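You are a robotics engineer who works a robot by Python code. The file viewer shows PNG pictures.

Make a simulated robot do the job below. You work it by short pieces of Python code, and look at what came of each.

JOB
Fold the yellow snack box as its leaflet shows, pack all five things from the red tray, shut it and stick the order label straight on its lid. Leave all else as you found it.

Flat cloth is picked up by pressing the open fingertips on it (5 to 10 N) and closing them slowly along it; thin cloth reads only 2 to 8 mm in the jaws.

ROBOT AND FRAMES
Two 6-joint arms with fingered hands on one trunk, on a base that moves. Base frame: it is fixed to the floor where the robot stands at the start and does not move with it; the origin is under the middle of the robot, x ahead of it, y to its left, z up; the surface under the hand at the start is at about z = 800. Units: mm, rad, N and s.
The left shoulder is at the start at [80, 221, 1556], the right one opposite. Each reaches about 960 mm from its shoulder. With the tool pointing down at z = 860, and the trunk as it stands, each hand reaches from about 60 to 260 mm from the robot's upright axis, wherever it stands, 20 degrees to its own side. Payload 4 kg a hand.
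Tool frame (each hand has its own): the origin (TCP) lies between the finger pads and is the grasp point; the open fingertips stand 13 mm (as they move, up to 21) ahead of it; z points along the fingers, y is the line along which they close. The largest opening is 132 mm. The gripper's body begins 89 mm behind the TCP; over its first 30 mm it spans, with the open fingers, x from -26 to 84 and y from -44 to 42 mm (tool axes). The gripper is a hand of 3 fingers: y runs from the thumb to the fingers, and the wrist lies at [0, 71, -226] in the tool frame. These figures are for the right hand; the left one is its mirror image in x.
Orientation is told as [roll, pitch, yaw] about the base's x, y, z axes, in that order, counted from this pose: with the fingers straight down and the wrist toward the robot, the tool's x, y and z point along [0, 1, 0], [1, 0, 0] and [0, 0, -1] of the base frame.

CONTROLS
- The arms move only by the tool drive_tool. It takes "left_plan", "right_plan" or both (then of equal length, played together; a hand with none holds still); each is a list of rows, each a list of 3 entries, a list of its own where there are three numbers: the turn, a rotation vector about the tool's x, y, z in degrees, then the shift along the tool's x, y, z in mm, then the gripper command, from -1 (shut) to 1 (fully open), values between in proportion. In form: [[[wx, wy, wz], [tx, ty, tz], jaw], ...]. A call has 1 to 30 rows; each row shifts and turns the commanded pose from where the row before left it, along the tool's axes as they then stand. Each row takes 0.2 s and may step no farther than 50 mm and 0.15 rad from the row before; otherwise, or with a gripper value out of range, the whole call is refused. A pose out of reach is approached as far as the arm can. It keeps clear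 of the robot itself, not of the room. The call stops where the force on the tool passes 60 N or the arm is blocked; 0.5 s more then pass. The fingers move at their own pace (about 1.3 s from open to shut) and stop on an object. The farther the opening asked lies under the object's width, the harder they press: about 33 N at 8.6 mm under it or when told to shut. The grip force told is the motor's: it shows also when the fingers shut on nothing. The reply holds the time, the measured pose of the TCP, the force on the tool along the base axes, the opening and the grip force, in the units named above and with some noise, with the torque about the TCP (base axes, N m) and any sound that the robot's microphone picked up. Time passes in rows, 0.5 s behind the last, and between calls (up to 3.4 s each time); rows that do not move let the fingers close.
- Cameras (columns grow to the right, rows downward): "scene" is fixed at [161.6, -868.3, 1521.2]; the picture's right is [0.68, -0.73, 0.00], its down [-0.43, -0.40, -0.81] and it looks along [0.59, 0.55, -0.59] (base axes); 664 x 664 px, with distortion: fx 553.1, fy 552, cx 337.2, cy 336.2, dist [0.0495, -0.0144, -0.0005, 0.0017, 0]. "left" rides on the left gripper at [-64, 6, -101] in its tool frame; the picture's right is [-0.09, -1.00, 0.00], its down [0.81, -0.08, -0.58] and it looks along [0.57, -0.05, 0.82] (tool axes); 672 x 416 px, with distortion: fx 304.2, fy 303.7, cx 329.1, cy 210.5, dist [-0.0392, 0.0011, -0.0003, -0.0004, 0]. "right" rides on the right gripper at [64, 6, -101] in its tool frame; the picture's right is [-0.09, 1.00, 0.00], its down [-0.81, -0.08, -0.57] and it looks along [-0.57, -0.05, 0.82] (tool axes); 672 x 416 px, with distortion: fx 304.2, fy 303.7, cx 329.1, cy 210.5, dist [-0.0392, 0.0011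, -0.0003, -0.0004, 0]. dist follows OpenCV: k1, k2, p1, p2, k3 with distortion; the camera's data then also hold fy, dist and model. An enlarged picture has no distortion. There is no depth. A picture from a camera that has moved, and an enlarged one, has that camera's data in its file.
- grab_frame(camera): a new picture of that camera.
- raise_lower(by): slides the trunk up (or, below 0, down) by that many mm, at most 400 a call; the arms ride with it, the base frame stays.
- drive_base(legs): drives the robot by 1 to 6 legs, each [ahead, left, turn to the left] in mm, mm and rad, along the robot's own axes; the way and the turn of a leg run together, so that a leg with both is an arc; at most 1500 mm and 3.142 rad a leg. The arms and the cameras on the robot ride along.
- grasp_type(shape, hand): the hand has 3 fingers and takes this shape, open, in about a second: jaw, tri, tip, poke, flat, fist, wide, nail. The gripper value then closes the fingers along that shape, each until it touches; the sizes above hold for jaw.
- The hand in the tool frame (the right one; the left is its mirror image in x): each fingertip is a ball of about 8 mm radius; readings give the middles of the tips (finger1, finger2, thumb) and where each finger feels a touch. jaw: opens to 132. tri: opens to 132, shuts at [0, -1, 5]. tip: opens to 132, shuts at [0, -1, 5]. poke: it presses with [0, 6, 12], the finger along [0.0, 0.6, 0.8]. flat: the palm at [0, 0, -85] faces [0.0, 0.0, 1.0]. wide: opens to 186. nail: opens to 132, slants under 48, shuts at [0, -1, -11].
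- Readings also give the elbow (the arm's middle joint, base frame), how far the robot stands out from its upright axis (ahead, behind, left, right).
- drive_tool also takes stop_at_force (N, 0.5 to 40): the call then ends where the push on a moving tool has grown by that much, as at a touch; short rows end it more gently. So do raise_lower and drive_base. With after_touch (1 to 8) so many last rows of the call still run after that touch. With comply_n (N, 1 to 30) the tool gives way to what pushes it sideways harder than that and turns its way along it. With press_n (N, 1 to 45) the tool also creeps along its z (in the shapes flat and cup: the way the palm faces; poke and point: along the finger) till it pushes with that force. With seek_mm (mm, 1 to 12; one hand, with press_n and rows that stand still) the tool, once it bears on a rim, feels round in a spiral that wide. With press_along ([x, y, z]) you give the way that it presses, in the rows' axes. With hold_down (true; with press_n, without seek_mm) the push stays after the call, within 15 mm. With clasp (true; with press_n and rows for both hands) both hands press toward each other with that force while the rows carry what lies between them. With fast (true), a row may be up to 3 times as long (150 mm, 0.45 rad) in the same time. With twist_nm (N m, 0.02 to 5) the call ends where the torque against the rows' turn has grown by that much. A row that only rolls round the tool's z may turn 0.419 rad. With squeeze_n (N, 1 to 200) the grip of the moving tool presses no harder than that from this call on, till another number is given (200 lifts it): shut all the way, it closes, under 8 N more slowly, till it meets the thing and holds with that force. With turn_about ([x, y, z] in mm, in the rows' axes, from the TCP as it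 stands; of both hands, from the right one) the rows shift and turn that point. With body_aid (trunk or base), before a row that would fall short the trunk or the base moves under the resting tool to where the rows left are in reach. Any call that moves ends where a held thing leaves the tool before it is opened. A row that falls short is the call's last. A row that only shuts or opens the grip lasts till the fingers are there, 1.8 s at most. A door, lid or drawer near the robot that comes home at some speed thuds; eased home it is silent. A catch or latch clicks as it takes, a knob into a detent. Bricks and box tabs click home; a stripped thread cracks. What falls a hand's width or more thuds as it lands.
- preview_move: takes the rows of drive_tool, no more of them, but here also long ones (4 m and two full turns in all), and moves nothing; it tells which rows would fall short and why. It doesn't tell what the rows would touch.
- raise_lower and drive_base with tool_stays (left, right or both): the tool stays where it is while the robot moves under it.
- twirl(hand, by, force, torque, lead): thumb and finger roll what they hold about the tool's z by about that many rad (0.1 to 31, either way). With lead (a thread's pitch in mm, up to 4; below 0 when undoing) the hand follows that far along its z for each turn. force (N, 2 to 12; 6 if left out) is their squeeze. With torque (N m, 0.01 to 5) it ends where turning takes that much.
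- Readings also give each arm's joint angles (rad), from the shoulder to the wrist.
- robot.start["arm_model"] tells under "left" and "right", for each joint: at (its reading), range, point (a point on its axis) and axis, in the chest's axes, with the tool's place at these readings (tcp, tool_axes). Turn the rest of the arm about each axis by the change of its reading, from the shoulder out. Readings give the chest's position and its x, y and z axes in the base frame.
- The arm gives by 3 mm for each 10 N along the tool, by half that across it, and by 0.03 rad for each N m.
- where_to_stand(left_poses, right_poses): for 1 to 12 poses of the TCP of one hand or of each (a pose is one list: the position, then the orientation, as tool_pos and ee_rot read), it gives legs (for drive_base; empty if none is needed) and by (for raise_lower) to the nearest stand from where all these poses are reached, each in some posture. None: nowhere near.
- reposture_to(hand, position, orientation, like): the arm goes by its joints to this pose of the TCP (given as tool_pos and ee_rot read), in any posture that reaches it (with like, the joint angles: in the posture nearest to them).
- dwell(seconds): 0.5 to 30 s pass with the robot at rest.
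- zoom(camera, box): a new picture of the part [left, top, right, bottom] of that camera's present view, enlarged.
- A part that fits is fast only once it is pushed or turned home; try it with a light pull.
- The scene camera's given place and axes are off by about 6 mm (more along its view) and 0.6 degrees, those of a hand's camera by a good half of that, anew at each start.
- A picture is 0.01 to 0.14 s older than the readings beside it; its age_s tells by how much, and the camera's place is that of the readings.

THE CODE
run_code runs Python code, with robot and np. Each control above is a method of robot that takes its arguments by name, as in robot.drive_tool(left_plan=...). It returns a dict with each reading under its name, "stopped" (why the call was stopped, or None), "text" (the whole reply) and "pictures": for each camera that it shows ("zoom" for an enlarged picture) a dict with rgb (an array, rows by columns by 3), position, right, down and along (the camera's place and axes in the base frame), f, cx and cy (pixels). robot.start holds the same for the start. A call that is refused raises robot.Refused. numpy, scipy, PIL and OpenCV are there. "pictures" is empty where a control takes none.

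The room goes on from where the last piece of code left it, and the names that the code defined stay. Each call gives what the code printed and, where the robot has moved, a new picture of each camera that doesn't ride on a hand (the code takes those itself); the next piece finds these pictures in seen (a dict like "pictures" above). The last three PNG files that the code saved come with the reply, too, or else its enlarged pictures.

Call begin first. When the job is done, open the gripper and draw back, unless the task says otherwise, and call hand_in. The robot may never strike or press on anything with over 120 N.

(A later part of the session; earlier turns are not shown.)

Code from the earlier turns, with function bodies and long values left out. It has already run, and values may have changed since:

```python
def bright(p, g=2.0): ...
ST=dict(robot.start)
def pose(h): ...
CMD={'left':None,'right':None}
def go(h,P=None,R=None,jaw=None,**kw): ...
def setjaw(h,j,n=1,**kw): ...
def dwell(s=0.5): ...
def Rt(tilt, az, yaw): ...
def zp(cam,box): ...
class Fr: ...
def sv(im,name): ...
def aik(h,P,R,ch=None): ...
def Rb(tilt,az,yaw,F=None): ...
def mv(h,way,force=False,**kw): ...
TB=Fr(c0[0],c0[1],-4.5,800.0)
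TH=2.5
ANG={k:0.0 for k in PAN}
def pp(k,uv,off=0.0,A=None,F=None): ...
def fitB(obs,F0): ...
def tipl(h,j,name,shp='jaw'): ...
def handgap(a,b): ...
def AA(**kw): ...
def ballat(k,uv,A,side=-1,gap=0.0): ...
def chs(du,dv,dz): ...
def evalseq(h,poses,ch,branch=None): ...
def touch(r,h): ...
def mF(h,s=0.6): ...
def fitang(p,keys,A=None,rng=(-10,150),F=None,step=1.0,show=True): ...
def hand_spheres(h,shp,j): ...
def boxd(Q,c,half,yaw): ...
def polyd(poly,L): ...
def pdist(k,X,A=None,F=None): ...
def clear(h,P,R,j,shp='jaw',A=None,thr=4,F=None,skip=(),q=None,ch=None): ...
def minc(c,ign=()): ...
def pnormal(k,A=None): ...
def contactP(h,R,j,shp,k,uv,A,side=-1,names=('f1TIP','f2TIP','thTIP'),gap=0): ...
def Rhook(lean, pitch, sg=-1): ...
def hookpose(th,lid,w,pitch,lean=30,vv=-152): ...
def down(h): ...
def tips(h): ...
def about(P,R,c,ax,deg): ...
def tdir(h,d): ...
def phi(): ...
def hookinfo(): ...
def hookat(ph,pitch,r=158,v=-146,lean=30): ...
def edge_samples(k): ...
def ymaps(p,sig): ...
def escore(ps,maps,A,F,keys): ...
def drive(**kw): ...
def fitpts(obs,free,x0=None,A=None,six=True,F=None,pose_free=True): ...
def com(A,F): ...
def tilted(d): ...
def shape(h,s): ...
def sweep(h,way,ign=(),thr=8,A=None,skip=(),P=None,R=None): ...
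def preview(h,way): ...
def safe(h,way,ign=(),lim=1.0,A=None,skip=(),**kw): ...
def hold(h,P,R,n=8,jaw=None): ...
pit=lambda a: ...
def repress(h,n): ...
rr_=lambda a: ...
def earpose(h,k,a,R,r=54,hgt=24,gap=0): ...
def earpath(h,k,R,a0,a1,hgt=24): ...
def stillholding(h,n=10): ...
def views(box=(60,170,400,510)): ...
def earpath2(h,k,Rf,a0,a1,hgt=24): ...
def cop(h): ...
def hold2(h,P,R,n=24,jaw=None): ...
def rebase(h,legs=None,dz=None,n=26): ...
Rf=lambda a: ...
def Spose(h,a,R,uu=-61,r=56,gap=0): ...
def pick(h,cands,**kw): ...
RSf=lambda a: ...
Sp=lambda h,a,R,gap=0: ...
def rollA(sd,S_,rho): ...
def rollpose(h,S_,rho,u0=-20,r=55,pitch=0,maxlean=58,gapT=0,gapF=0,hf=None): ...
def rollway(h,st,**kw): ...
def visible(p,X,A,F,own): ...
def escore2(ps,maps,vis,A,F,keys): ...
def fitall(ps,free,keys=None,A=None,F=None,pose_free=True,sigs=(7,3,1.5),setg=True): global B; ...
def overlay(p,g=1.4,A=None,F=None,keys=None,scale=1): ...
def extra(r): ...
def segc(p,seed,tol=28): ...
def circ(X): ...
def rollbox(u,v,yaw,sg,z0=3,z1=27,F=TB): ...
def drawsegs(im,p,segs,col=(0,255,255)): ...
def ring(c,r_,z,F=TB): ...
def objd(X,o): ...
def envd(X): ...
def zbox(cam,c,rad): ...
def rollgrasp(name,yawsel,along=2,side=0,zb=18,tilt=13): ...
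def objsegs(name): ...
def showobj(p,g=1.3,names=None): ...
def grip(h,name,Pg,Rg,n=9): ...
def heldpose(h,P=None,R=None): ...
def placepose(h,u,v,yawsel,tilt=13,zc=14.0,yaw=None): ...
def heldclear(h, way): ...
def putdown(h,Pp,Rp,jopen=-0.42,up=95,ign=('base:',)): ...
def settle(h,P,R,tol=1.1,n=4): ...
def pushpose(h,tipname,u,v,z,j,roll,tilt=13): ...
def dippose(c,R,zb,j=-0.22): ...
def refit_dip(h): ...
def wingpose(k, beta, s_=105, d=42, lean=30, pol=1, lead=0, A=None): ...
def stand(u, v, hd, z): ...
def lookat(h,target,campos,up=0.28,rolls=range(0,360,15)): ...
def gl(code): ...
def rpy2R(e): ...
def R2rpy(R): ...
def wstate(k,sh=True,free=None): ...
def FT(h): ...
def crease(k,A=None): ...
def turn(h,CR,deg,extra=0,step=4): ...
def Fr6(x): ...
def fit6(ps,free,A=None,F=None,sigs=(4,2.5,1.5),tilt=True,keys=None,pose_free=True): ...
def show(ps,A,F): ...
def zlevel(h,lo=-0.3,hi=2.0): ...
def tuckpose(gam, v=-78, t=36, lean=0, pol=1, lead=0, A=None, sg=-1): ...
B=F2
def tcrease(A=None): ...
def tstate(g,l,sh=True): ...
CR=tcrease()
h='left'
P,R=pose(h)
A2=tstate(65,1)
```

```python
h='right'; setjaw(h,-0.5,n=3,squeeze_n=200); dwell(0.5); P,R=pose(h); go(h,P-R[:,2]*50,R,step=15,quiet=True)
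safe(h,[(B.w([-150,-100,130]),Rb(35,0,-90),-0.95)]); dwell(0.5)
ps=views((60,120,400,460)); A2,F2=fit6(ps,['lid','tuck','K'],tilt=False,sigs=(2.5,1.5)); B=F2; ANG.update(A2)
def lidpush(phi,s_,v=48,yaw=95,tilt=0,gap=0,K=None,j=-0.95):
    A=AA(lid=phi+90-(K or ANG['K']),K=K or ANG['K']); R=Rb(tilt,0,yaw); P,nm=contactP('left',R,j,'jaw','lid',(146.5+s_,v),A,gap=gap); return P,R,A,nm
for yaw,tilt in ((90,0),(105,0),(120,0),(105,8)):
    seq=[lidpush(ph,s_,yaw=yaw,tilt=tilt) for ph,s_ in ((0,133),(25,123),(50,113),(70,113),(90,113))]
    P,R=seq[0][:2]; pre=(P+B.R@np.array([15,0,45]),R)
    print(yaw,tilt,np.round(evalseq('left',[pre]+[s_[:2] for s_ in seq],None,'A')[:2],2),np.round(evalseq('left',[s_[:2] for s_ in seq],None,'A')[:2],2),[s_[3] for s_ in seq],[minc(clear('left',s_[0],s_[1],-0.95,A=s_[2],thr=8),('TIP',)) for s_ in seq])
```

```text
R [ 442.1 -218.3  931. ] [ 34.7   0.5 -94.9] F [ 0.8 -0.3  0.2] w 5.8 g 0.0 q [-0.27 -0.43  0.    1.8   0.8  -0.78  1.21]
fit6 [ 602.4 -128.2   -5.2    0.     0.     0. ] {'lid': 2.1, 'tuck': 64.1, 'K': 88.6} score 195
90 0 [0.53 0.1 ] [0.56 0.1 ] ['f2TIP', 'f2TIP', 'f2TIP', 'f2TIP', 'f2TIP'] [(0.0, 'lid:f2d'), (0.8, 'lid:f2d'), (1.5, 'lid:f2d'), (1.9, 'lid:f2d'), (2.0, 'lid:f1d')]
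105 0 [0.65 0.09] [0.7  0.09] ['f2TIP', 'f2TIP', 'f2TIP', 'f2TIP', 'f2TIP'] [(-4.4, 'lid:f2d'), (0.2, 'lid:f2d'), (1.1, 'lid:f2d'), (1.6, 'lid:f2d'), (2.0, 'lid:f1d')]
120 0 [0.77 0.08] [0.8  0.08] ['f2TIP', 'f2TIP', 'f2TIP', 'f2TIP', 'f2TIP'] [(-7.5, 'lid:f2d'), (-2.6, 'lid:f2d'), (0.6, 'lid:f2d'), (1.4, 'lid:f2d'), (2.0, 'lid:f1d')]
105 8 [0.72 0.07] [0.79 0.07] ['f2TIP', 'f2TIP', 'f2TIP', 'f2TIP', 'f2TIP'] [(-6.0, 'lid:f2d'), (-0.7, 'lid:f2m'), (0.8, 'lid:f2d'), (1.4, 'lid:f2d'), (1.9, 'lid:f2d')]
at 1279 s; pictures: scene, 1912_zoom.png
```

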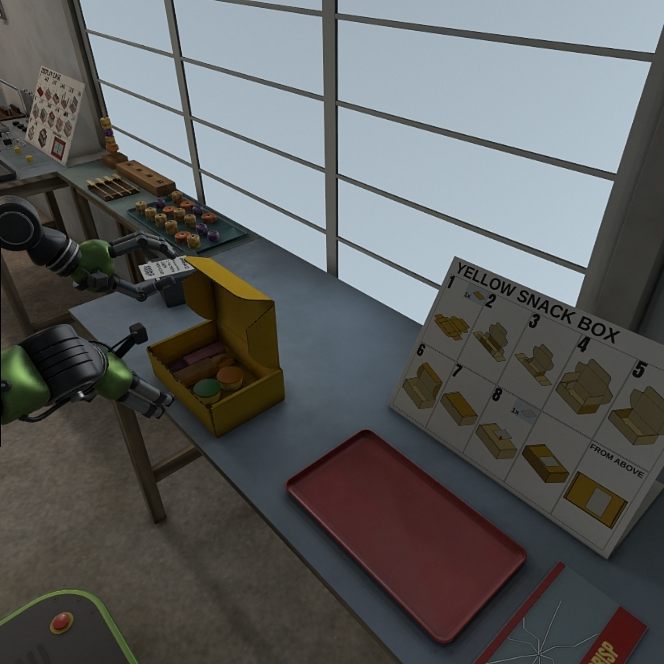

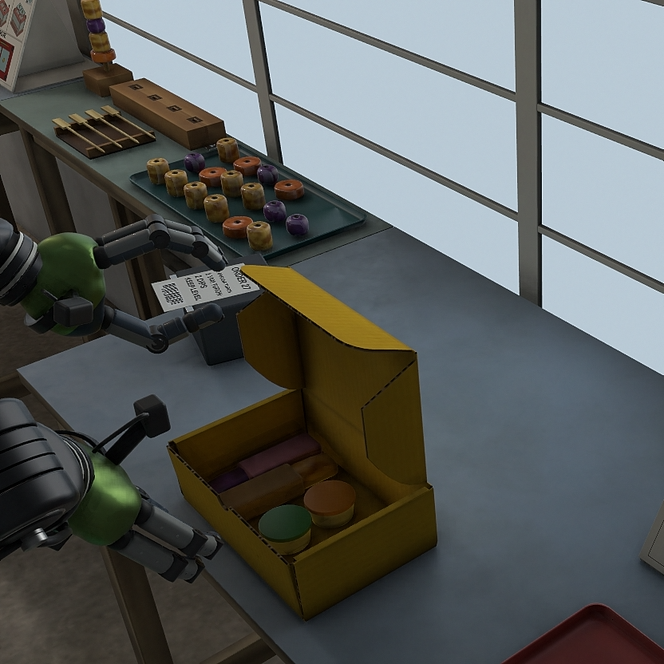

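```python
B=Fr(601,-129.2,-5.0,800); ANG.update(K=88.2,lid=2.5,tuck=64.5)
h='left'; LP=dict(v=46,yaw=90,tilt=-2)
Pc,Rc,_,_=lidpush(0.7,133,gap=6,**LP)
way=[(B.w([-45,95,280]),Rb(55,-10,30),-0.6),(B.w([-10,90,310]),Rb(25,0,70),-0.95),(B.w([90,50,300]),Rb(3,0,90),-0.95),(Pc+B.R@np.array([8,0,30]),Rc,-0.95),(Pc,Rc,-0.95)]
safe(h,way); settle(h,Pc,Rc)
def lidway(p0,p1,s0,s1,step=3):
    n=max(1,int(np.ceil(abs(p1-p0)/step))); return [lidpush(p0+(p1-p0)*i/n,s0+(s1-s0)*i/n,**LP)[:2] for i in range(1,n+1)]
def lstate(phi,g=None,pose_free=True,free=('lid','tuck','K'),sh=True,box=(90,200,350,460)):
    ps=views(box); A2,F2=fit6(ps,list(free),A=AA(lid=phi+90-ANG['K'],tuck=g or ANG['tuck']),tilt=False,pose_free=pose_free,sigs=(3.5,2,1.5))
    print('   lid from vertical %.1f'%(A2['lid']+A2['K']-90))
    if sh: show(ps,A2,F2)
    return A2,F2
mv(h,lidway(0,12,133,128),stop_at_force=6,keep=True,quiet=True); print(FT(h))
mv(h,lidway(12,24,128,123),stop_at_force=6,keep=True,quiet=True); print(FT(h))
A2,F2=lstate(24)
```

```text
L [ 704.7 -102.3 1009. ] [ 2.  -0.2 85. ] F [-0.1  0.4 -0.5] w 1.5 g 0.1 q [-0.18  0.66  0.    0.81  0.7  -1.41  1.67]
settled [ 1.  -0.4  0.1]
(array([ 1. , -0.2,  0.7]), array([-0.  ,  0.04,  0.  ]), 1.6, 'left_touch: [-, [18.2, 10.1, 7.6], -]')
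(array([0.8, 0.3, 0.7]), array([ 0.02,  0.01, -0.02]), 2.2, 'left_touch: [-, [18.2, 10.7, 6.3], -]')
fit6 [ 591.6 -121.7   -4.1    0.     0.     0. ] {'lid': 36.1, 'tuck': 74.3, 'K': 82.4} score 72
   lid from vertical 28.6
at 1293 s; pictures: scene, a.png, b.png, c.png
```

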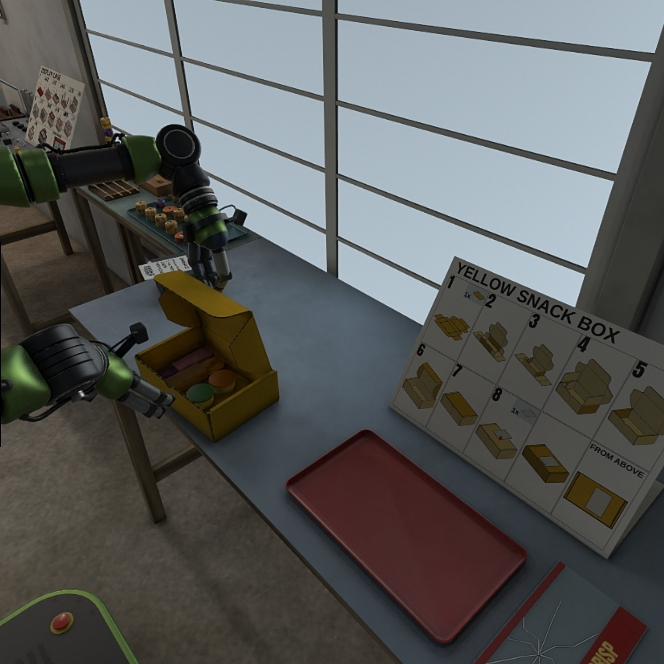

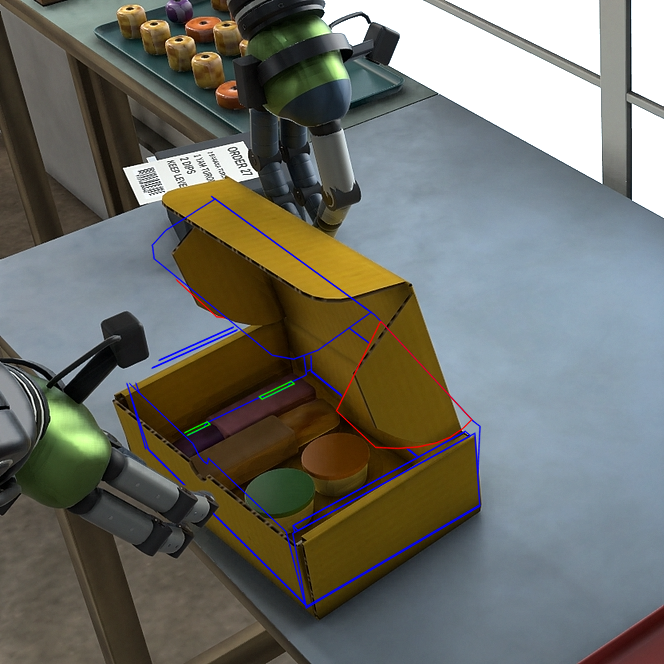

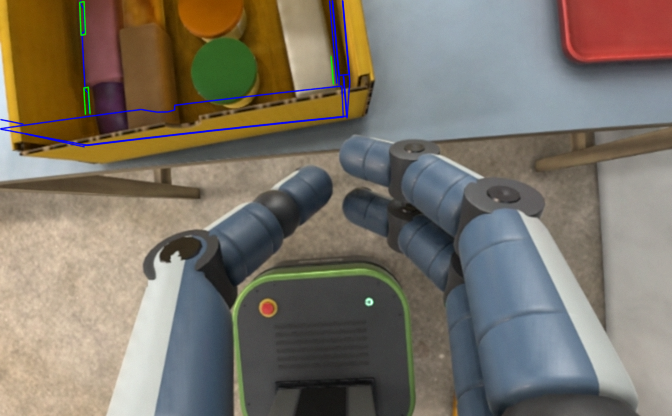

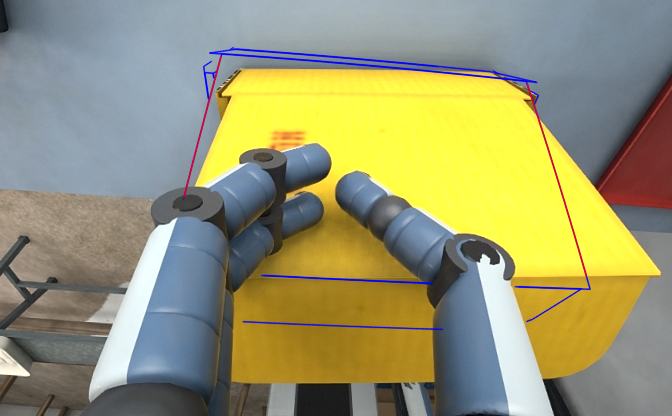

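```python
h='left'; P,R=pose(h); CMD[h]=None
go(h,P+B.R@np.array([35,0,6]),R,step=8)
Fg=Fr(B.o[0]-20,B.o[1]+2,B.yaw+5,800)
ps=views((90,200,350,460)); A2,F2=fit6(ps,['lid'],A=AA(lid=5),F=Fg,tilt=False,sigs=(8,4,2,1.5)); show(ps,A2,F2); print(TB.b(F2.o),[TB.b(F2.w([-76,v_,0])).round(0) for v_ in (117,-117)])
```

```text
L [683.4 -97.3 999.2] [ 2.2  0.6 85. ] F [-0.5  0.2 -0.6] w 1.9 g 0.2 q [-0.18  0.58  0.    0.92  0.71 -1.43  1.68]
fit6 [ 580.9 -129.8    0.5    0.     0.     0. ] {'lid': 7.3} score 206
[-59.87  -4.41   0.  ] [array([-146.,  106.,    0.]), array([-125., -128.,    0.])]
at 1295 s; pictures: scene, a.png, b.png, c.png
```

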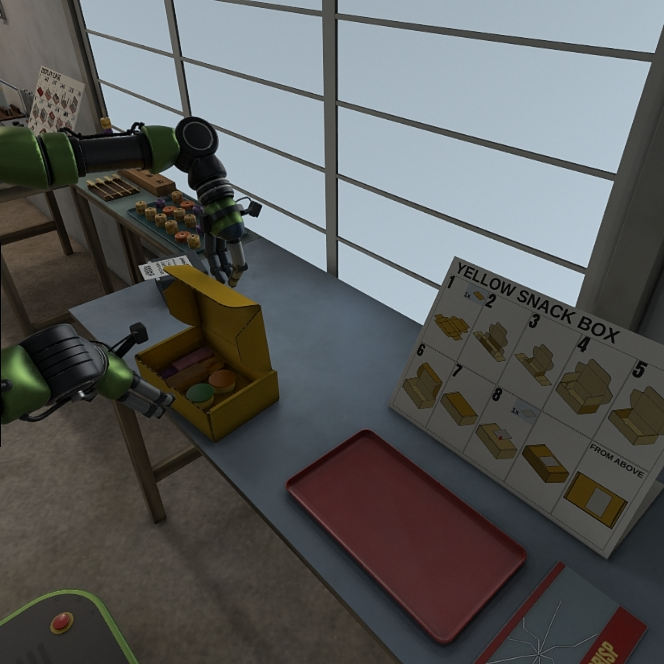

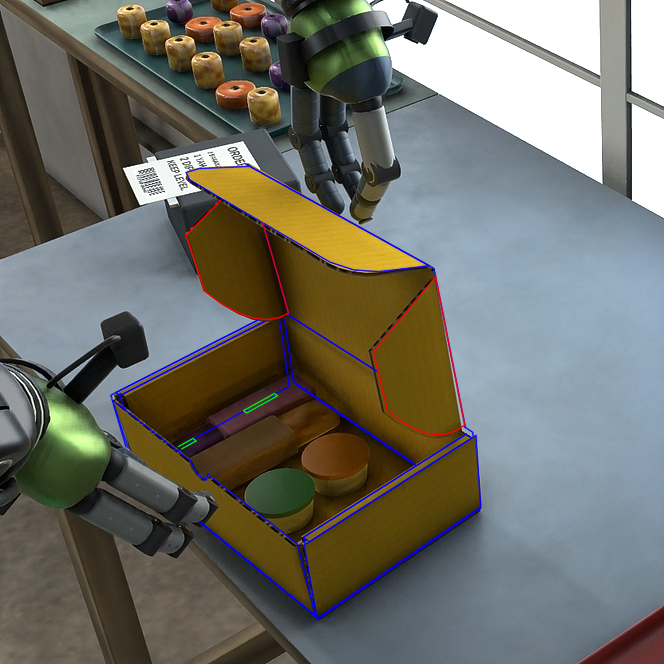

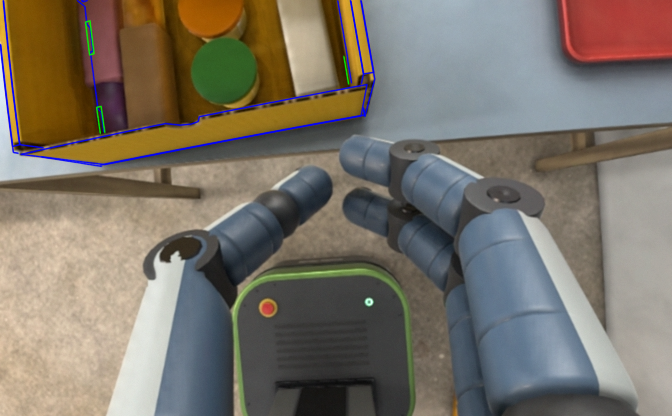

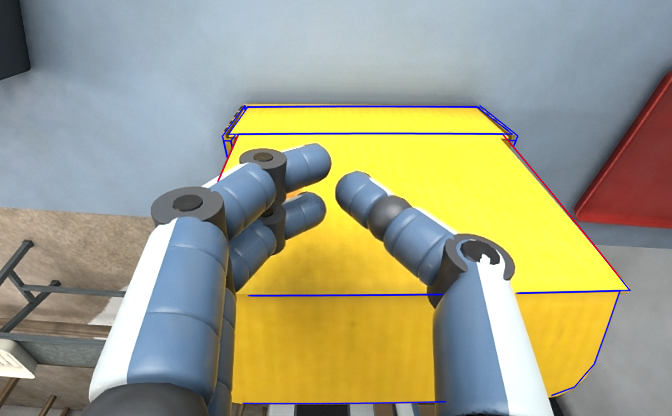

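```python
B=F2; ANG.update(A2)
safe('left',[(TB.w([70,45,290]),TB.R@Rt(3,0,90),-0.95)])
h='right'; j=0.6
from scipy.optimize import brentq
f_=lambda y:(Rt(40,0,y)@(tipl(h,j,'f1')-tipl(h,j,'th')))[0]
yb=brentq(f_,-105,-80); Rblk=TB.R@Rt(40,0,yb); mid=(tipl(h,j,'f1')+tipl(h,j,'th'))/2; print(yb)
blk=lambda u,z=42:(TB.w([u,-4,z])-Rblk@mid,Rblk,j)
safe(h,[blk(-185,95),blk(-168)],squeeze_n=200); dwell(0.8)
print(TB.b(pose(h)[0]+np.array(ST['right_fingertips'])@pose(h)[1].T).round(1))
mv(h,[blk(-112)],step=5,stop_at_force=6); print(FT(h))
Fg=Fr(*TB.w([-26,-4,0])[:2],TB.yaw,800)
ps=views((90,200,350,460)); A2,F2=fit6(ps,['lid'],F=Fg,tilt=False,sigs=(6,3,1.5)); show(ps,A2,F2); print(TB.b(F2.o))
```

```text
L [ 714.9  -93.5 1087.3] [-3.1 -0.3 85. ] F [ 0.1  0.2 -0.1] w 1.9 g 0.0 q [-0.17  0.6   0.    1.16  0.67 -1.57  1.78]
-96.03080914422286
  R [ 464.3 -120.6  839. ] [ 39.9   3.9 -99.2] F [ 0.8 -0.1  0.7] w 105.1 g 0.0 q [-0.68 -0.2   0.    1.28  1.08 -0.18  1.1 ]
[[-169.1  -66.6   39.1]
 [-188.1  -64.2   23.3]
 [-169.2   56.5   40.4]]
  R [ 522.4 -125.5  843.2] [ 39.9   3.8 -99.2] F [-0.3  0.2 -0.3] w 102.1 g 2.2 q [-0.55 -0.09  0.    1.18  1.15 -0.29  0.96]
(array([-0.4, -0.1,  0. ]), array([-0.01,  0.  ,  0.  ]), 104.8, '')
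fit6 [ 617.3 -133.    -4.2    0.     0.     0. ] {'lid': 7.3} score 177
[-23.34  -4.79   0.  ]
at 1302 s; pictures: scene, a.png, b.png, c.png
```

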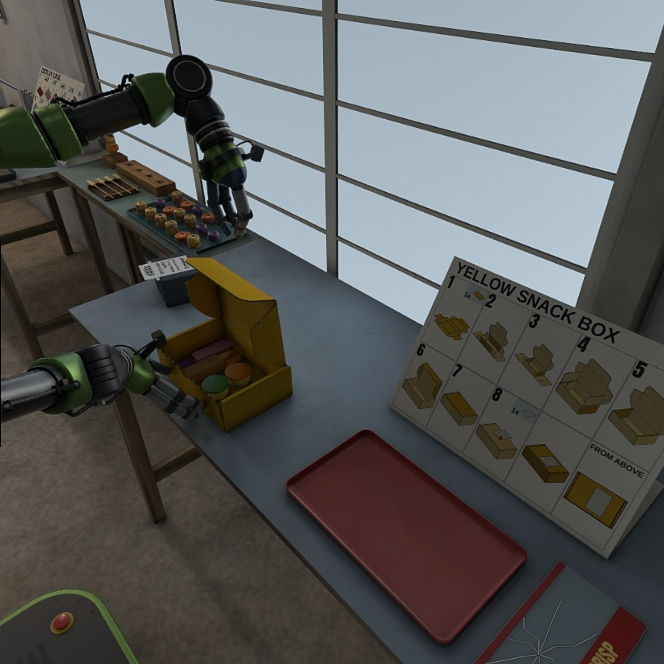

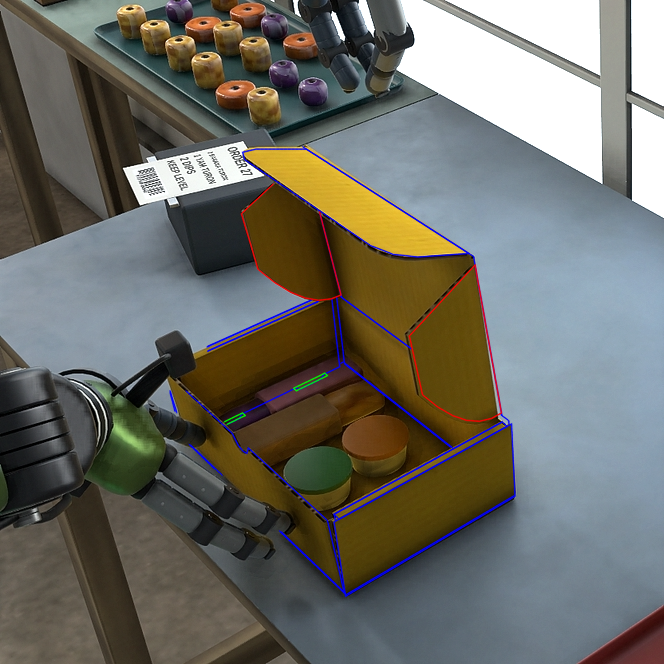

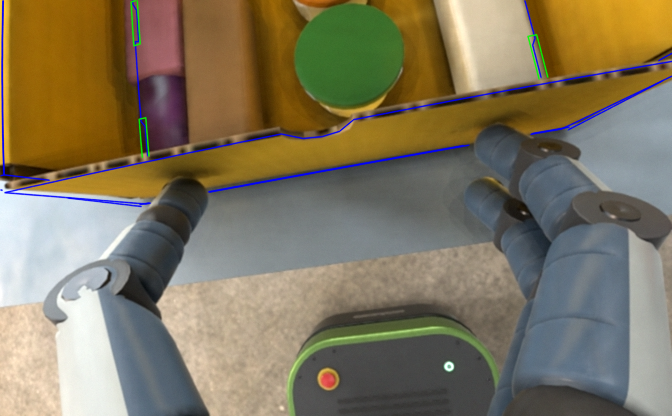

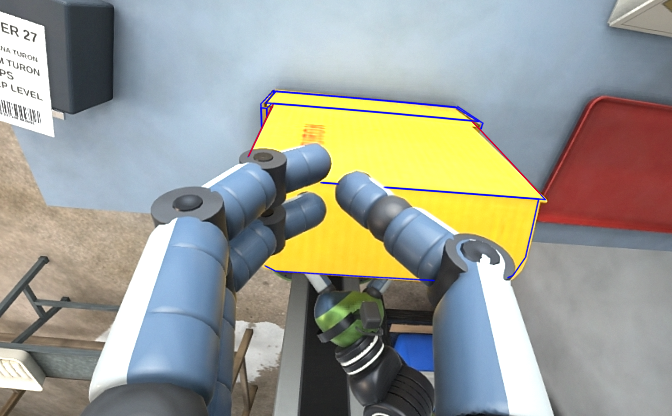

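```python
B=F2; ANG.update(A2); h='left'
ph0=ANG['lid']+ANG['K']-90; Pc,Rc,_,_=lidpush(ph0,134,gap=6,**LP)
safe(h,[(Pc+B.R@np.array([10,0,30]),Rc,-0.95),(Pc,Rc,-0.95)]); settle(h,Pc,Rc)
mv(h,lidway(ph0,15,134,129),stop_at_force=6,keep=True,quiet=True); print(FT(h)[:2],FT('right')[:2])
mv(h,lidway(15,24,129,124),stop_at_force=6,keep=True,quiet=True); print(FT(h)[:2],FT('right')[:2])
A2,F2=lstate(23)
```

```text
L [ 712.1 -102.1 1012.5] [ 1.9  0.3 86.1] F [-0.5  0.5  0.6] w 1.9 g 0.1 q [-0.18  0.68  0.    0.79  0.71 -1.4   1.67]
settled [ 1.3 -0.9  0.2]
(array([1. , 0. , 1.2]), array([0.02, 0.  , 0.01])) (array([0.2, 0.3, 0.2]), array([-0.01, -0.  , -0.02]))
(array([ 1.9, -0.3,  1.6]), array([ 0.01,  0.04, -0.02])) (array([-0.2,  0. , -0.2]), array([-0.01, -0.01,  0.02]))
fit6 [ 618.4 -133.3   -4.7    0.     0.     0. ] {'lid': 21.0, 'tuck': 66.2, 'K': 92.4} score 191
   lid from vertical 23.4
at 1314 s; pictures: scene, a.png, b.png, c.png
```

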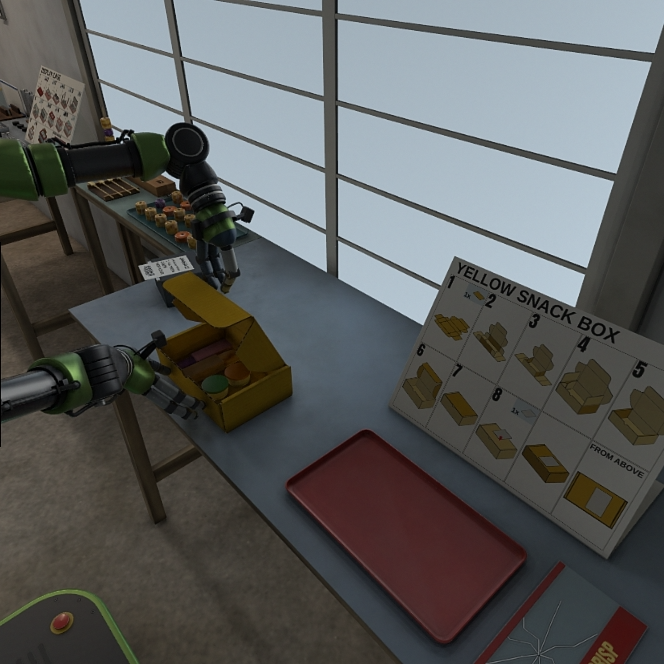

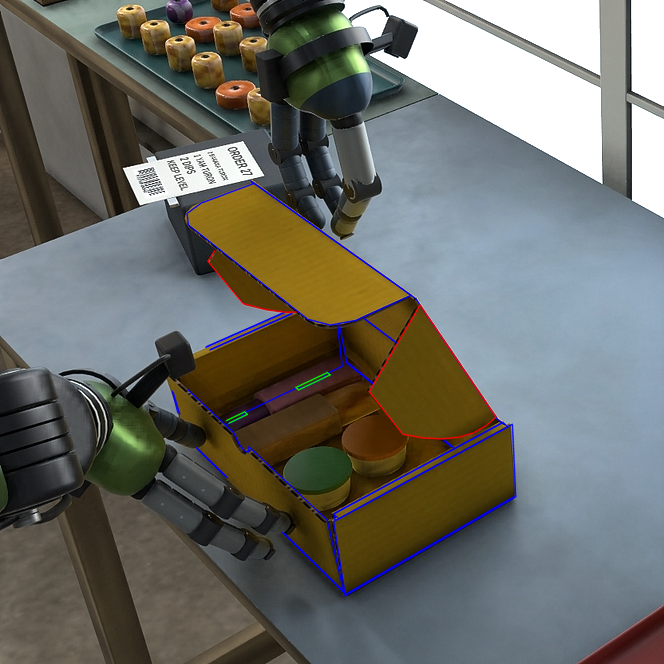

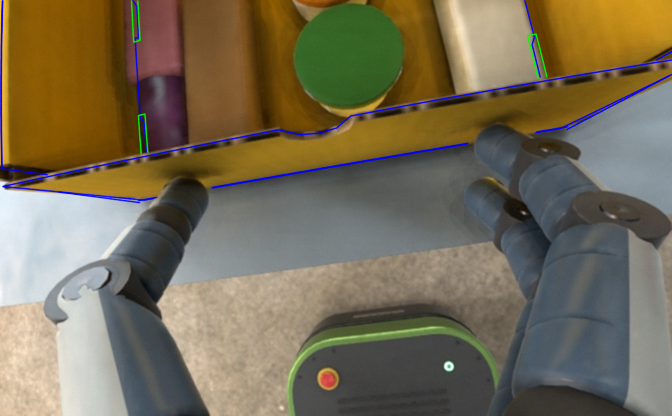

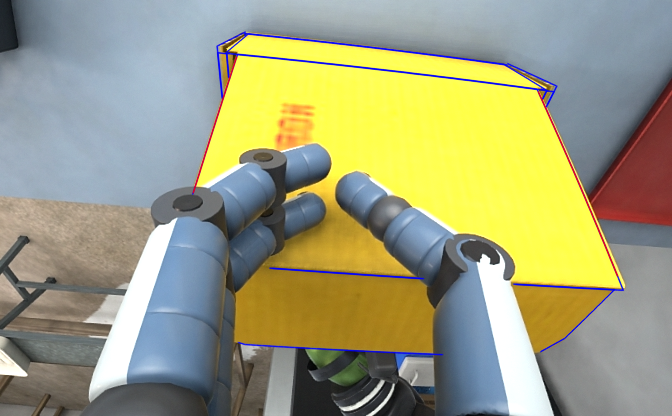

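```python
B=F2; ANG.update(A2); h='left'
mv(h,lidway(23.4,30,126,122,step=2),stop_at_force=5,keep=True,quiet=True); print(FT(h)[:2],FT('right')[:2])
mv(h,lidway(30,37,122,119,step=2),stop_at_force=5,keep=True,quiet=True); print(FT(h)[:2],FT('right')[:2])
A2,F2=lstate(37,sh=False)
z=zbox('scene',B.w([30,-108,85]),70); sv(bright(z,1.8),'a.png')
z=zbox('left',B.w([45,108,80]),60); sv(bright(z,0.8),'b.png')
sv(overlay(zp('scene',(90,200,350,460)),A=A2,F=F2),'c.png')
```

```text
(array([1.3, 0.1, 1.5]), array([ 0.  , -0.02,  0.02])) (array([-0.8,  0.2,  0.5]), array([0.01, 0.02, 0.06]))
(array([ 1. , -0.4,  1.7]), array([ 0.01,  0.05, -0.02])) (array([-0.9, -0.3,  0.3]), array([-0.01,  0.02,  0.  ]))
fit6 [ 617.1 -132.9   -4.2    0.     0.     0. ] {'lid': 36.3, 'tuck': 66.1, 'K': 92.3} score 173
   lid from vertical 38.5
at 1320 s; pictures: scene, a.png, b.png, c.png
```

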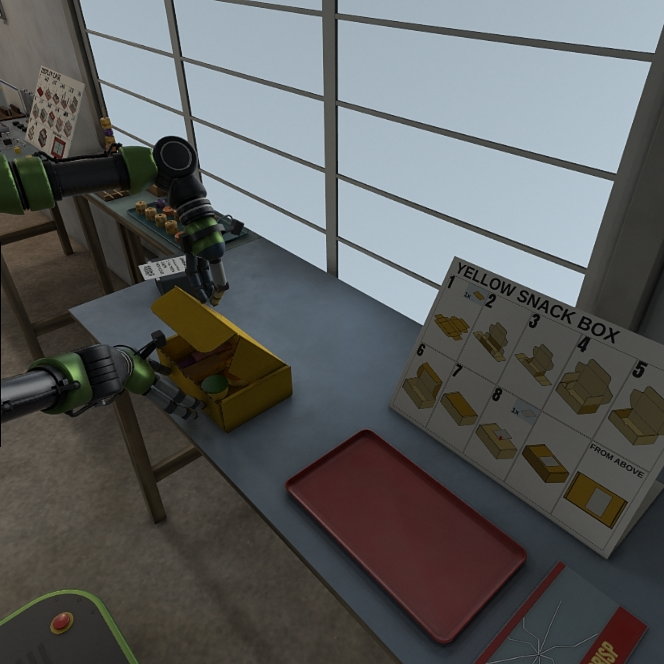

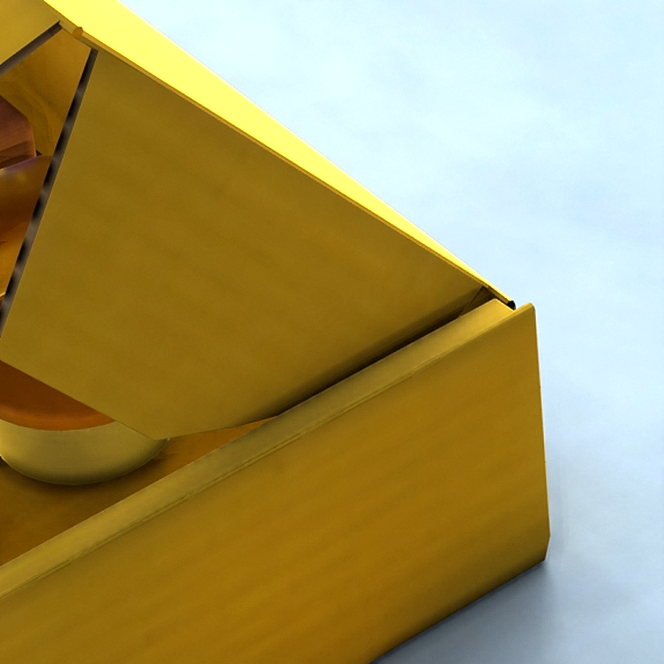

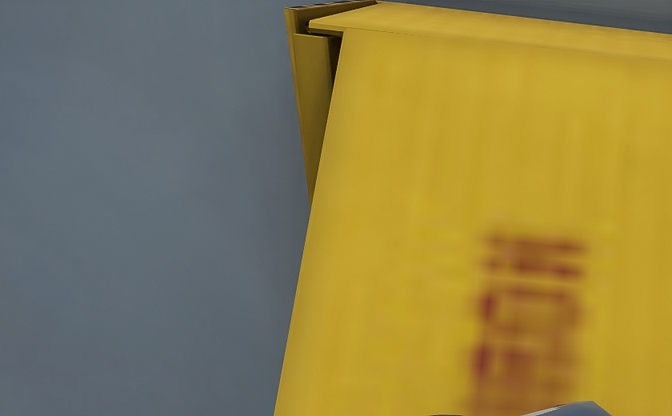

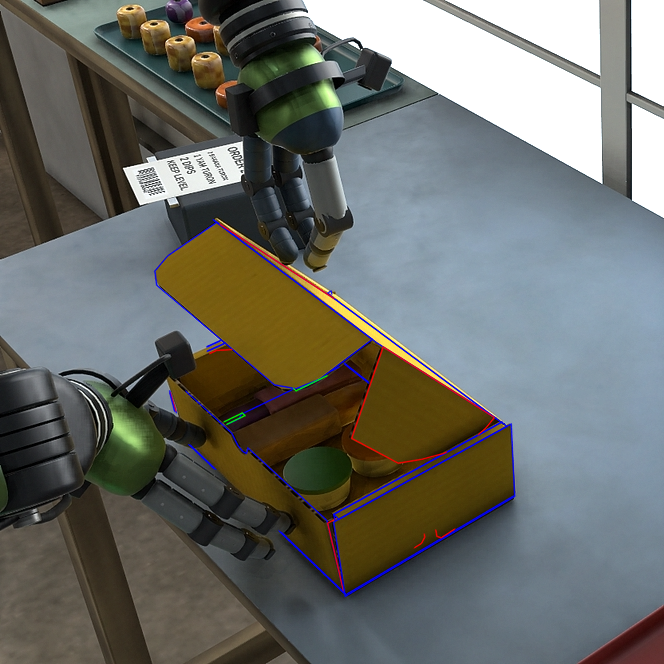

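```python
B=F2; ANG.update(A2); ANG['tuck']=65.5; h='left'
print([minc(clear('right',*pose('right'),0.6,A=AA(lid=ph-2.3),thr=30),('F:','base','table','eF','green','brown','white','pink','SL','SR','IL','IR','TL','TR')) for ph in (42,48,54)])
way=[]
for i in range(1,9):
    LP['v']=46-24*i/8; way.append(lidpush(37+17*i/8,119-4*i/8,**LP)[:2])
mv(h,way,stop_at_force=5,keep=True,quiet=True); print(FT(h)[:2],FT('right')[:2])
A2,F2=lstate(55.5); B=F2; ANG.update(A2)
RT=Rb(30,0,-115); JT=0.2
def tuckpush(phi,gam,t,v=-6,gap=0,K=None):
    K=K or ANG['K']; A=AA(lid=phi+90-K,K=K,tuck=gam); return ballat('tuck',(291+t,v),A,-1,gap)-RT@tipl('right',JT,'th'),RT,A
for ph,g,t in ((55,66,50),(55,85,46),(55,101,43),(64,101,43),(70,101,43)):
    P,R,A=tuckpush(ph,g,t); Pl,Rl,_,_=lidpush(ph-1.5,115,**LP)
    print(ph,g,B.b(P+R@tipl('right',JT,'th')).round(0),{k:v for k,v in clear('right',P,R,JT,A=A,thr=8).items()},handgap((Pl,Rl,-0.95),(P,R,JT)),np.round([q for q in aik('right',P,R) if q[5]<0],2))
```

```text
[(9.3, 'tuck:cam'), (12.5, 'tuck:cam'), (24.6, 'tuck:cam')]
(array([0.7, 0.5, 1.6]), array([ 0.04,  0.03, -0.02])) (array([-0.2, -0.1,  0.1]), array([-0.01, -0.04,  0.04]))
fit6 [ 619.1 -132.    -4.8    0.     0.     0. ] {'lid': 53.6, 'tuck': 65.5, 'K': 92.7} score 100
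   lid from vertical 56.3
55 66 [-94.  -6. 138.] {'tuck:thd': 3.0, 'tuck:thTIP': 0.0} (np.float64(68.6), 'f2TIP', 'thTIP') [[-0.43 -0.26  0.    1.66  0.61 -0.49  1.85]]
55 85 [-83.  -6. 126.] {'tuck:thd': 2.7, 'tuck:thTIP': -0.0} (np.float64(60.8), 'f2TIP', 'thd') [[-0.41 -0.22  0.    1.59  0.67 -0.48  1.78]]
55 101 [-73.  -6. 120.] {'tuck:thd': 2.2, 'tuck:thTIP': -0.0} (np.float64(52.7), 'f2TIP', 'thd') [[-0.4  -0.19  0.    1.55  0.71 -0.47  1.74]]
64 101 [-78.  -6.  97.] {'tuck:thd': 1.8, 'tuck:thTIP': 0.0} (np.float64(49.8), 'f2TIP', 'thm') [[-0.4  -0.18  0.    1.47  0.8  -0.42  1.64]]
70 101 [-80.  -6.  81.] {'F:thd': 4.8, 'F:thTIP': 1.8, 'tuck:thd': 1.6, 'tuck:thTIP': -0.0} (np.float64(47.5), 'f2TIP', 'thm') [[-0.41 -0.17  0.    1.41  0.88 -0.38  1.55]]
at 1324 s; pictures: scene, a.png, b.png, c.png
```

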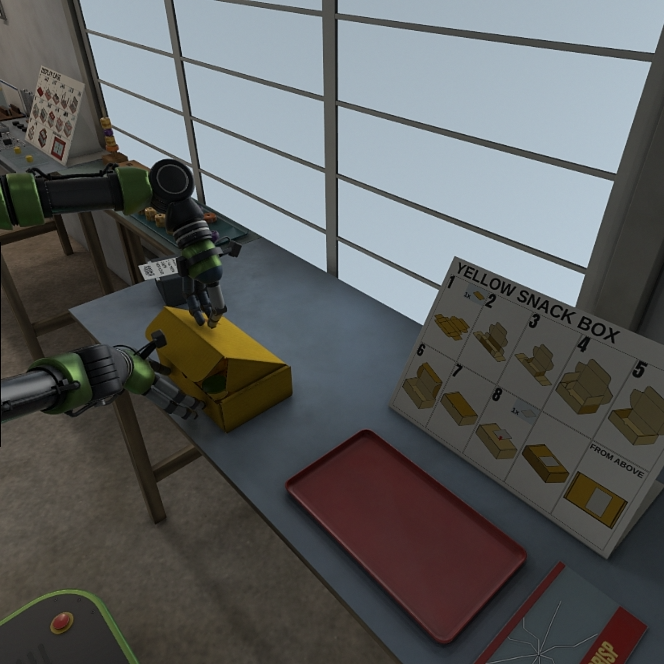

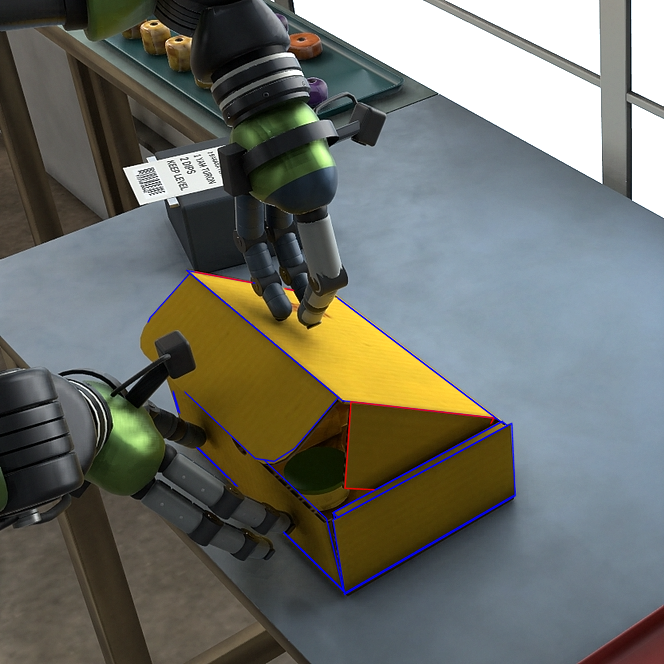

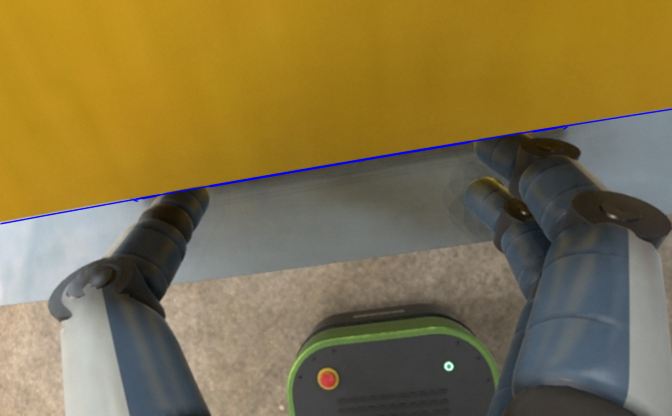

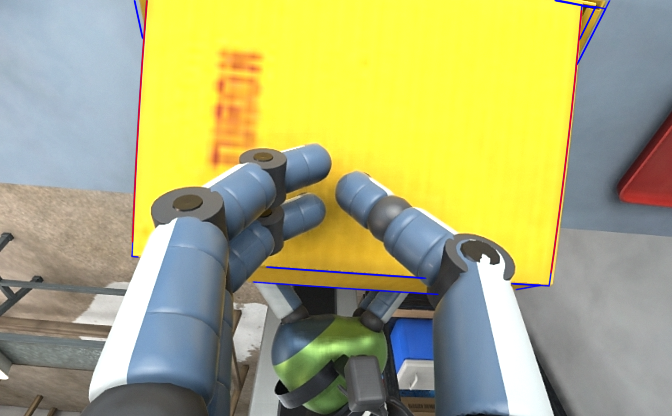

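```python
h='right'; PH=ANG['lid']+ANG['K']-90
P,R=pose(h); Pc,Rc,_=tuckpush(PH,65.5,50,v=0,gap=6)
way=[(P+B.R@np.array([-35,-10,15]),R,0.6),(B.w([-165,-45,120]),Rb(33,0,-108),0.35),(Pc+B.R@np.array([-25,0,18]),Rc,JT),(Pc,Rc,JT)]
safe(h,way,step=25); settle(h,Pc,Rc); print(tips(h).round(1),FT('left')[:2])
A2,F2=lstate(PH)
```

```text
R [ 495.7 -162.8  933.3] [  28.    12.1 -116.7] F [-0.1  0.1  0.2] w 79.2 g 0.0 q [-0.48 -0.28  0.    1.68  0.53 -0.46  1.94]
settled [ 0.5  0.  -0. ]
[[-123.9  -90.8  124.1]
 [-141.9  -81.6  112.6]
 [ -98.3    0.3  139.8]] (array([0.6, 0.4, 1.4]), array([ 0.01, -0.01, -0.03]))
fit6 [ 617.9 -132.6   -4.5    0.     0.     0. ] {'lid': 53.6, 'tuck': 66.5, 'K': 92.9} score 117
   lid from vertical 56.5
at 1328 s; pictures: scene, a.png, b.png, c.png
```

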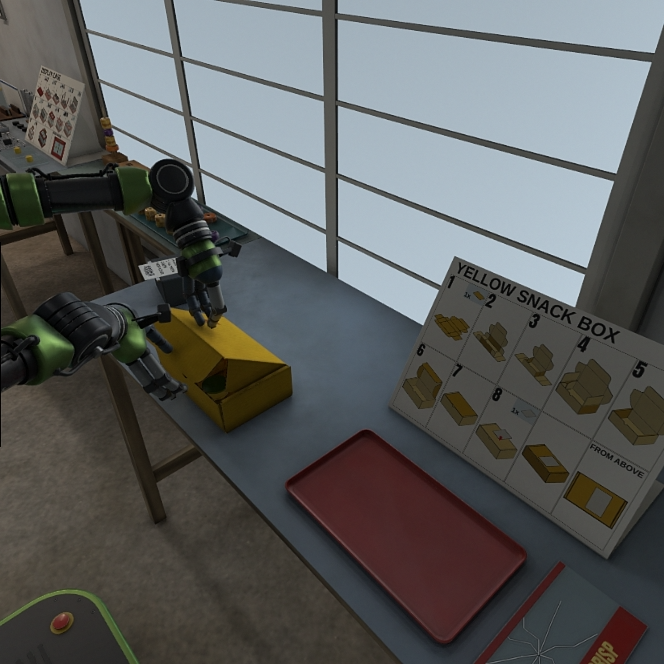

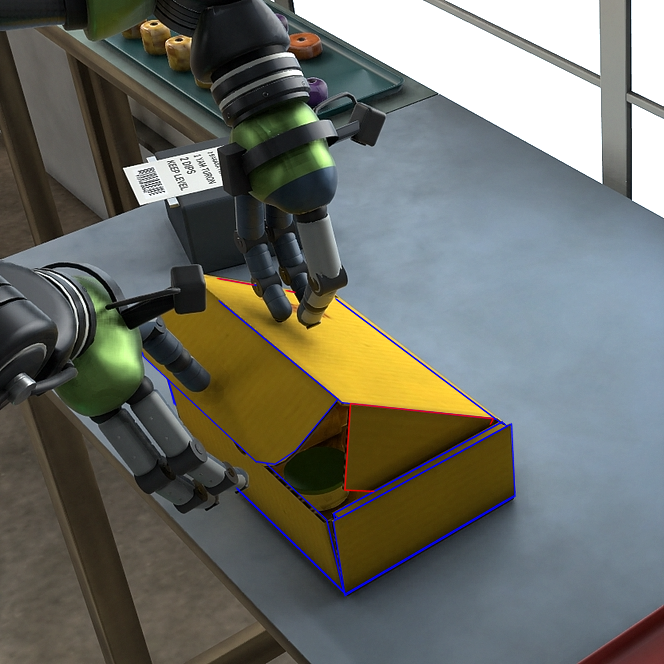

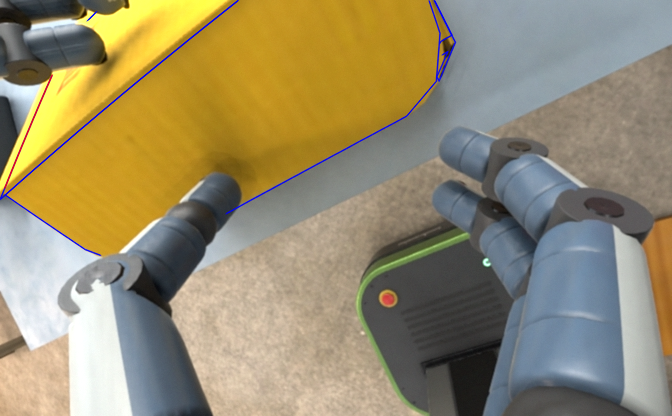

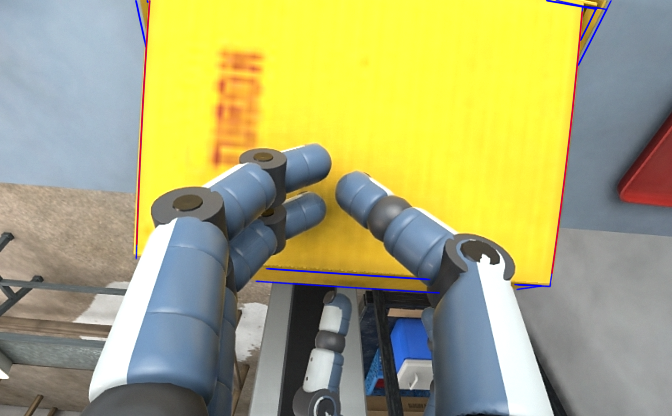

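```python
h='right'; B=Fr(618.3,-132.4,-4.55,800); ANG.update(K=92.7,lid=53.7); PH=56.4
def tipuv(A,F=None):
    X=pp('tuck',[(356,0)],-TH/2,A,F); Wt=pp('F',[(-146.5,30)],TH/2,A,F); F=F or B; return F.b(X)[0][[0,2]].round(1),F.b(Wt)[0][[0,2]].round(1)
def tway(g0,g1,t0,t1,ph): 
    n=int(np.ceil(abs(g1-g0)/3)); return [tuckpush(ph,g0+(g1-g0)*i/n,t0+(t1-t0)*i/n,v=0)[:2] for i in range(1,n+1)]
mv(h,[tuckpush(PH,66,50,v=0)[:2]]+tway(66,85,50,46,PH),step=4,stop_at_force=8,keep=True,quiet=True); print(FT(h),FT('left')[:2])
mv(h,tway(85,99,46,43,PH),step=4,stop_at_force=8,keep=True,quiet=True); print(FT(h),FT('left')[:2])
A2,F2=lstate(PH,g=98,free=('lid','tuck','K','F')); print(tipuv(A2,F2))
```

```text
(array([-2.3, -0.2,  1.1]), array([ 0.05, -0.04,  0.06]), 78.9, 'right_touch: [-, -, [5.5, -53.0, 14.9]]') (array([ 0.2, -0. ,  0.4]), array([ 0.03,  0.  , -0.01]))
(array([-2.6,  0.3,  1. ]), array([ 0.01, -0.04,  0.11]), 79.0, 'right_touch: [-, -, [5.0, -53.0, 14.3]]') (array([ 0.5, -0.3,  0.6]), array([ 0.  , -0.02,  0.01]))
fit6 [ 622.6 -137.3   -4.2    0.     0.     0. ] {'lid': 54.9, 'tuck': 93.2, 'K': 94.3, 'F': 88.7} score 93
   lid from vertical 59.2
(array([-85.7,  89.5]), array([-75.3,  72.8]))
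at 1336 s; pictures: scene, a.png, b.png, c.png
```

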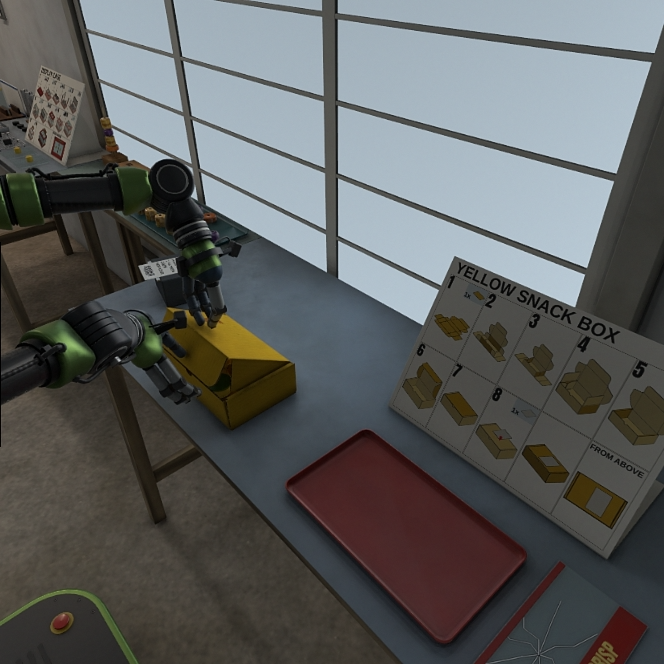

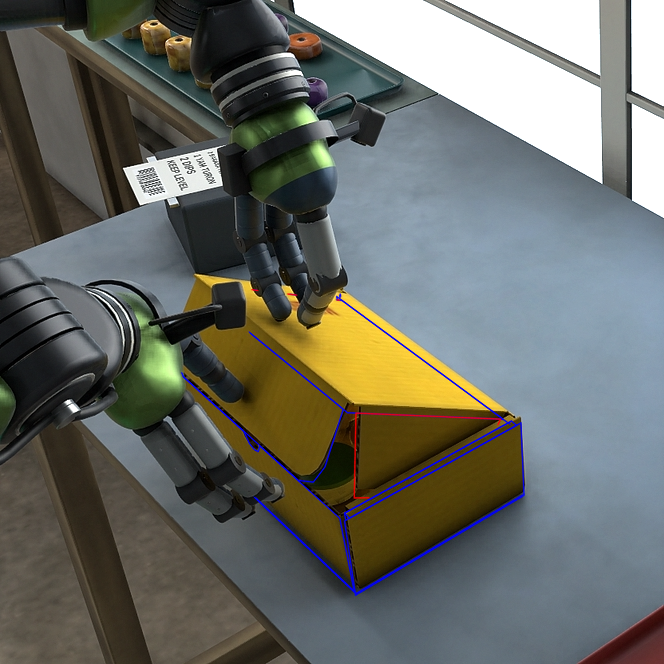

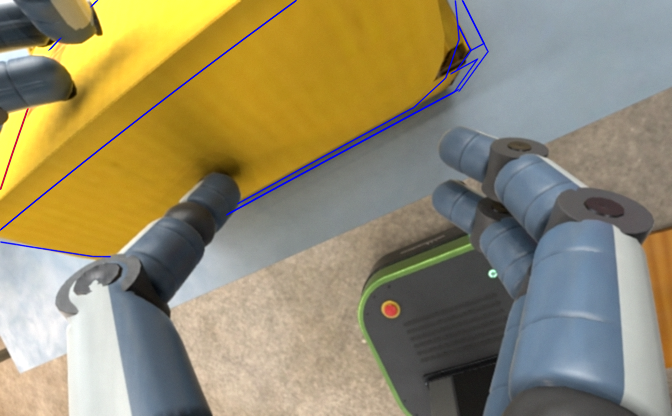

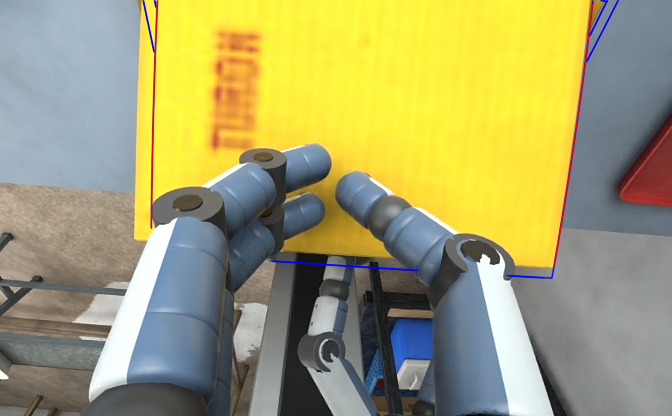

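```python
def bestfit(ps,free,inits,sigs=(3,2,1.5)):
    import io,contextlib; best=None
    for A,F in inits:
        buf=io.StringIO()
        with contextlib.redirect_stdout(buf): A2,F2=fit6(ps,free,A=A,F=F,tilt=False,sigs=sigs)
        s_=buf.getvalue().strip(); print('  ',s_); sc=float(s_.split()[-1])
        if best is None or sc>best[0]: best=(sc,A2,F2)
    return best[1:]
ps=views((130,260,330,460))
A2,F2=bestfit(ps,['lid','tuck','K'],[(AA(K=K_,lid=ph+90-K_,tuck=g),Fr(618.3+dx,-132.9,-4.55,800)) for dx,K_,ph,g in ((7,92,58,90),(8,90,59,90),(5,90,58,92),(10,92,60,86))])
show(ps,A2,F2); print(A2['lid']+A2['K']-90,tipuv(A2,F2))
B0=B; B=F2; print(tips('right').round(1),tips('left').round(1)); B=B0
```

```text
fit6 [ 627.5 -132.6   -4.     0.     0.     0. ] {'lid': 56.7, 'tuck': 87.3, 'K': 93.3} score 94
   fit6 [ 627.5 -132.7   -4.     0.     0.     0. ] {'lid': 56.4, 'tuck': 87.6, 'K': 93.6} score 94
   fit6 [ 624.3 -135.7   -4.2    0.     0.     0. ] {'lid': 55.9, 'tuck': 90.6, 'K': 93.6} score 81
   fit6 [ 627.5 -132.6   -4.     0.     0.     0. ] {'lid': 56.8, 'tuck': 87.3, 'K': 93.3} score 94
60.05700069540575 (array([-90.5,  90.7]), array([-76.9,  72.7]))
[[-112.4  -90.2  102.2]
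 [-130.3  -80.8   90.6]
 [ -86.     1.4  117.5]] [[ -2.   21.9 145.3]
 [-25.8  23.2 146.6]
 [-14.7   4.1 146.1]]
at 1336 s; pictures: a.png, b.png, c.png
```

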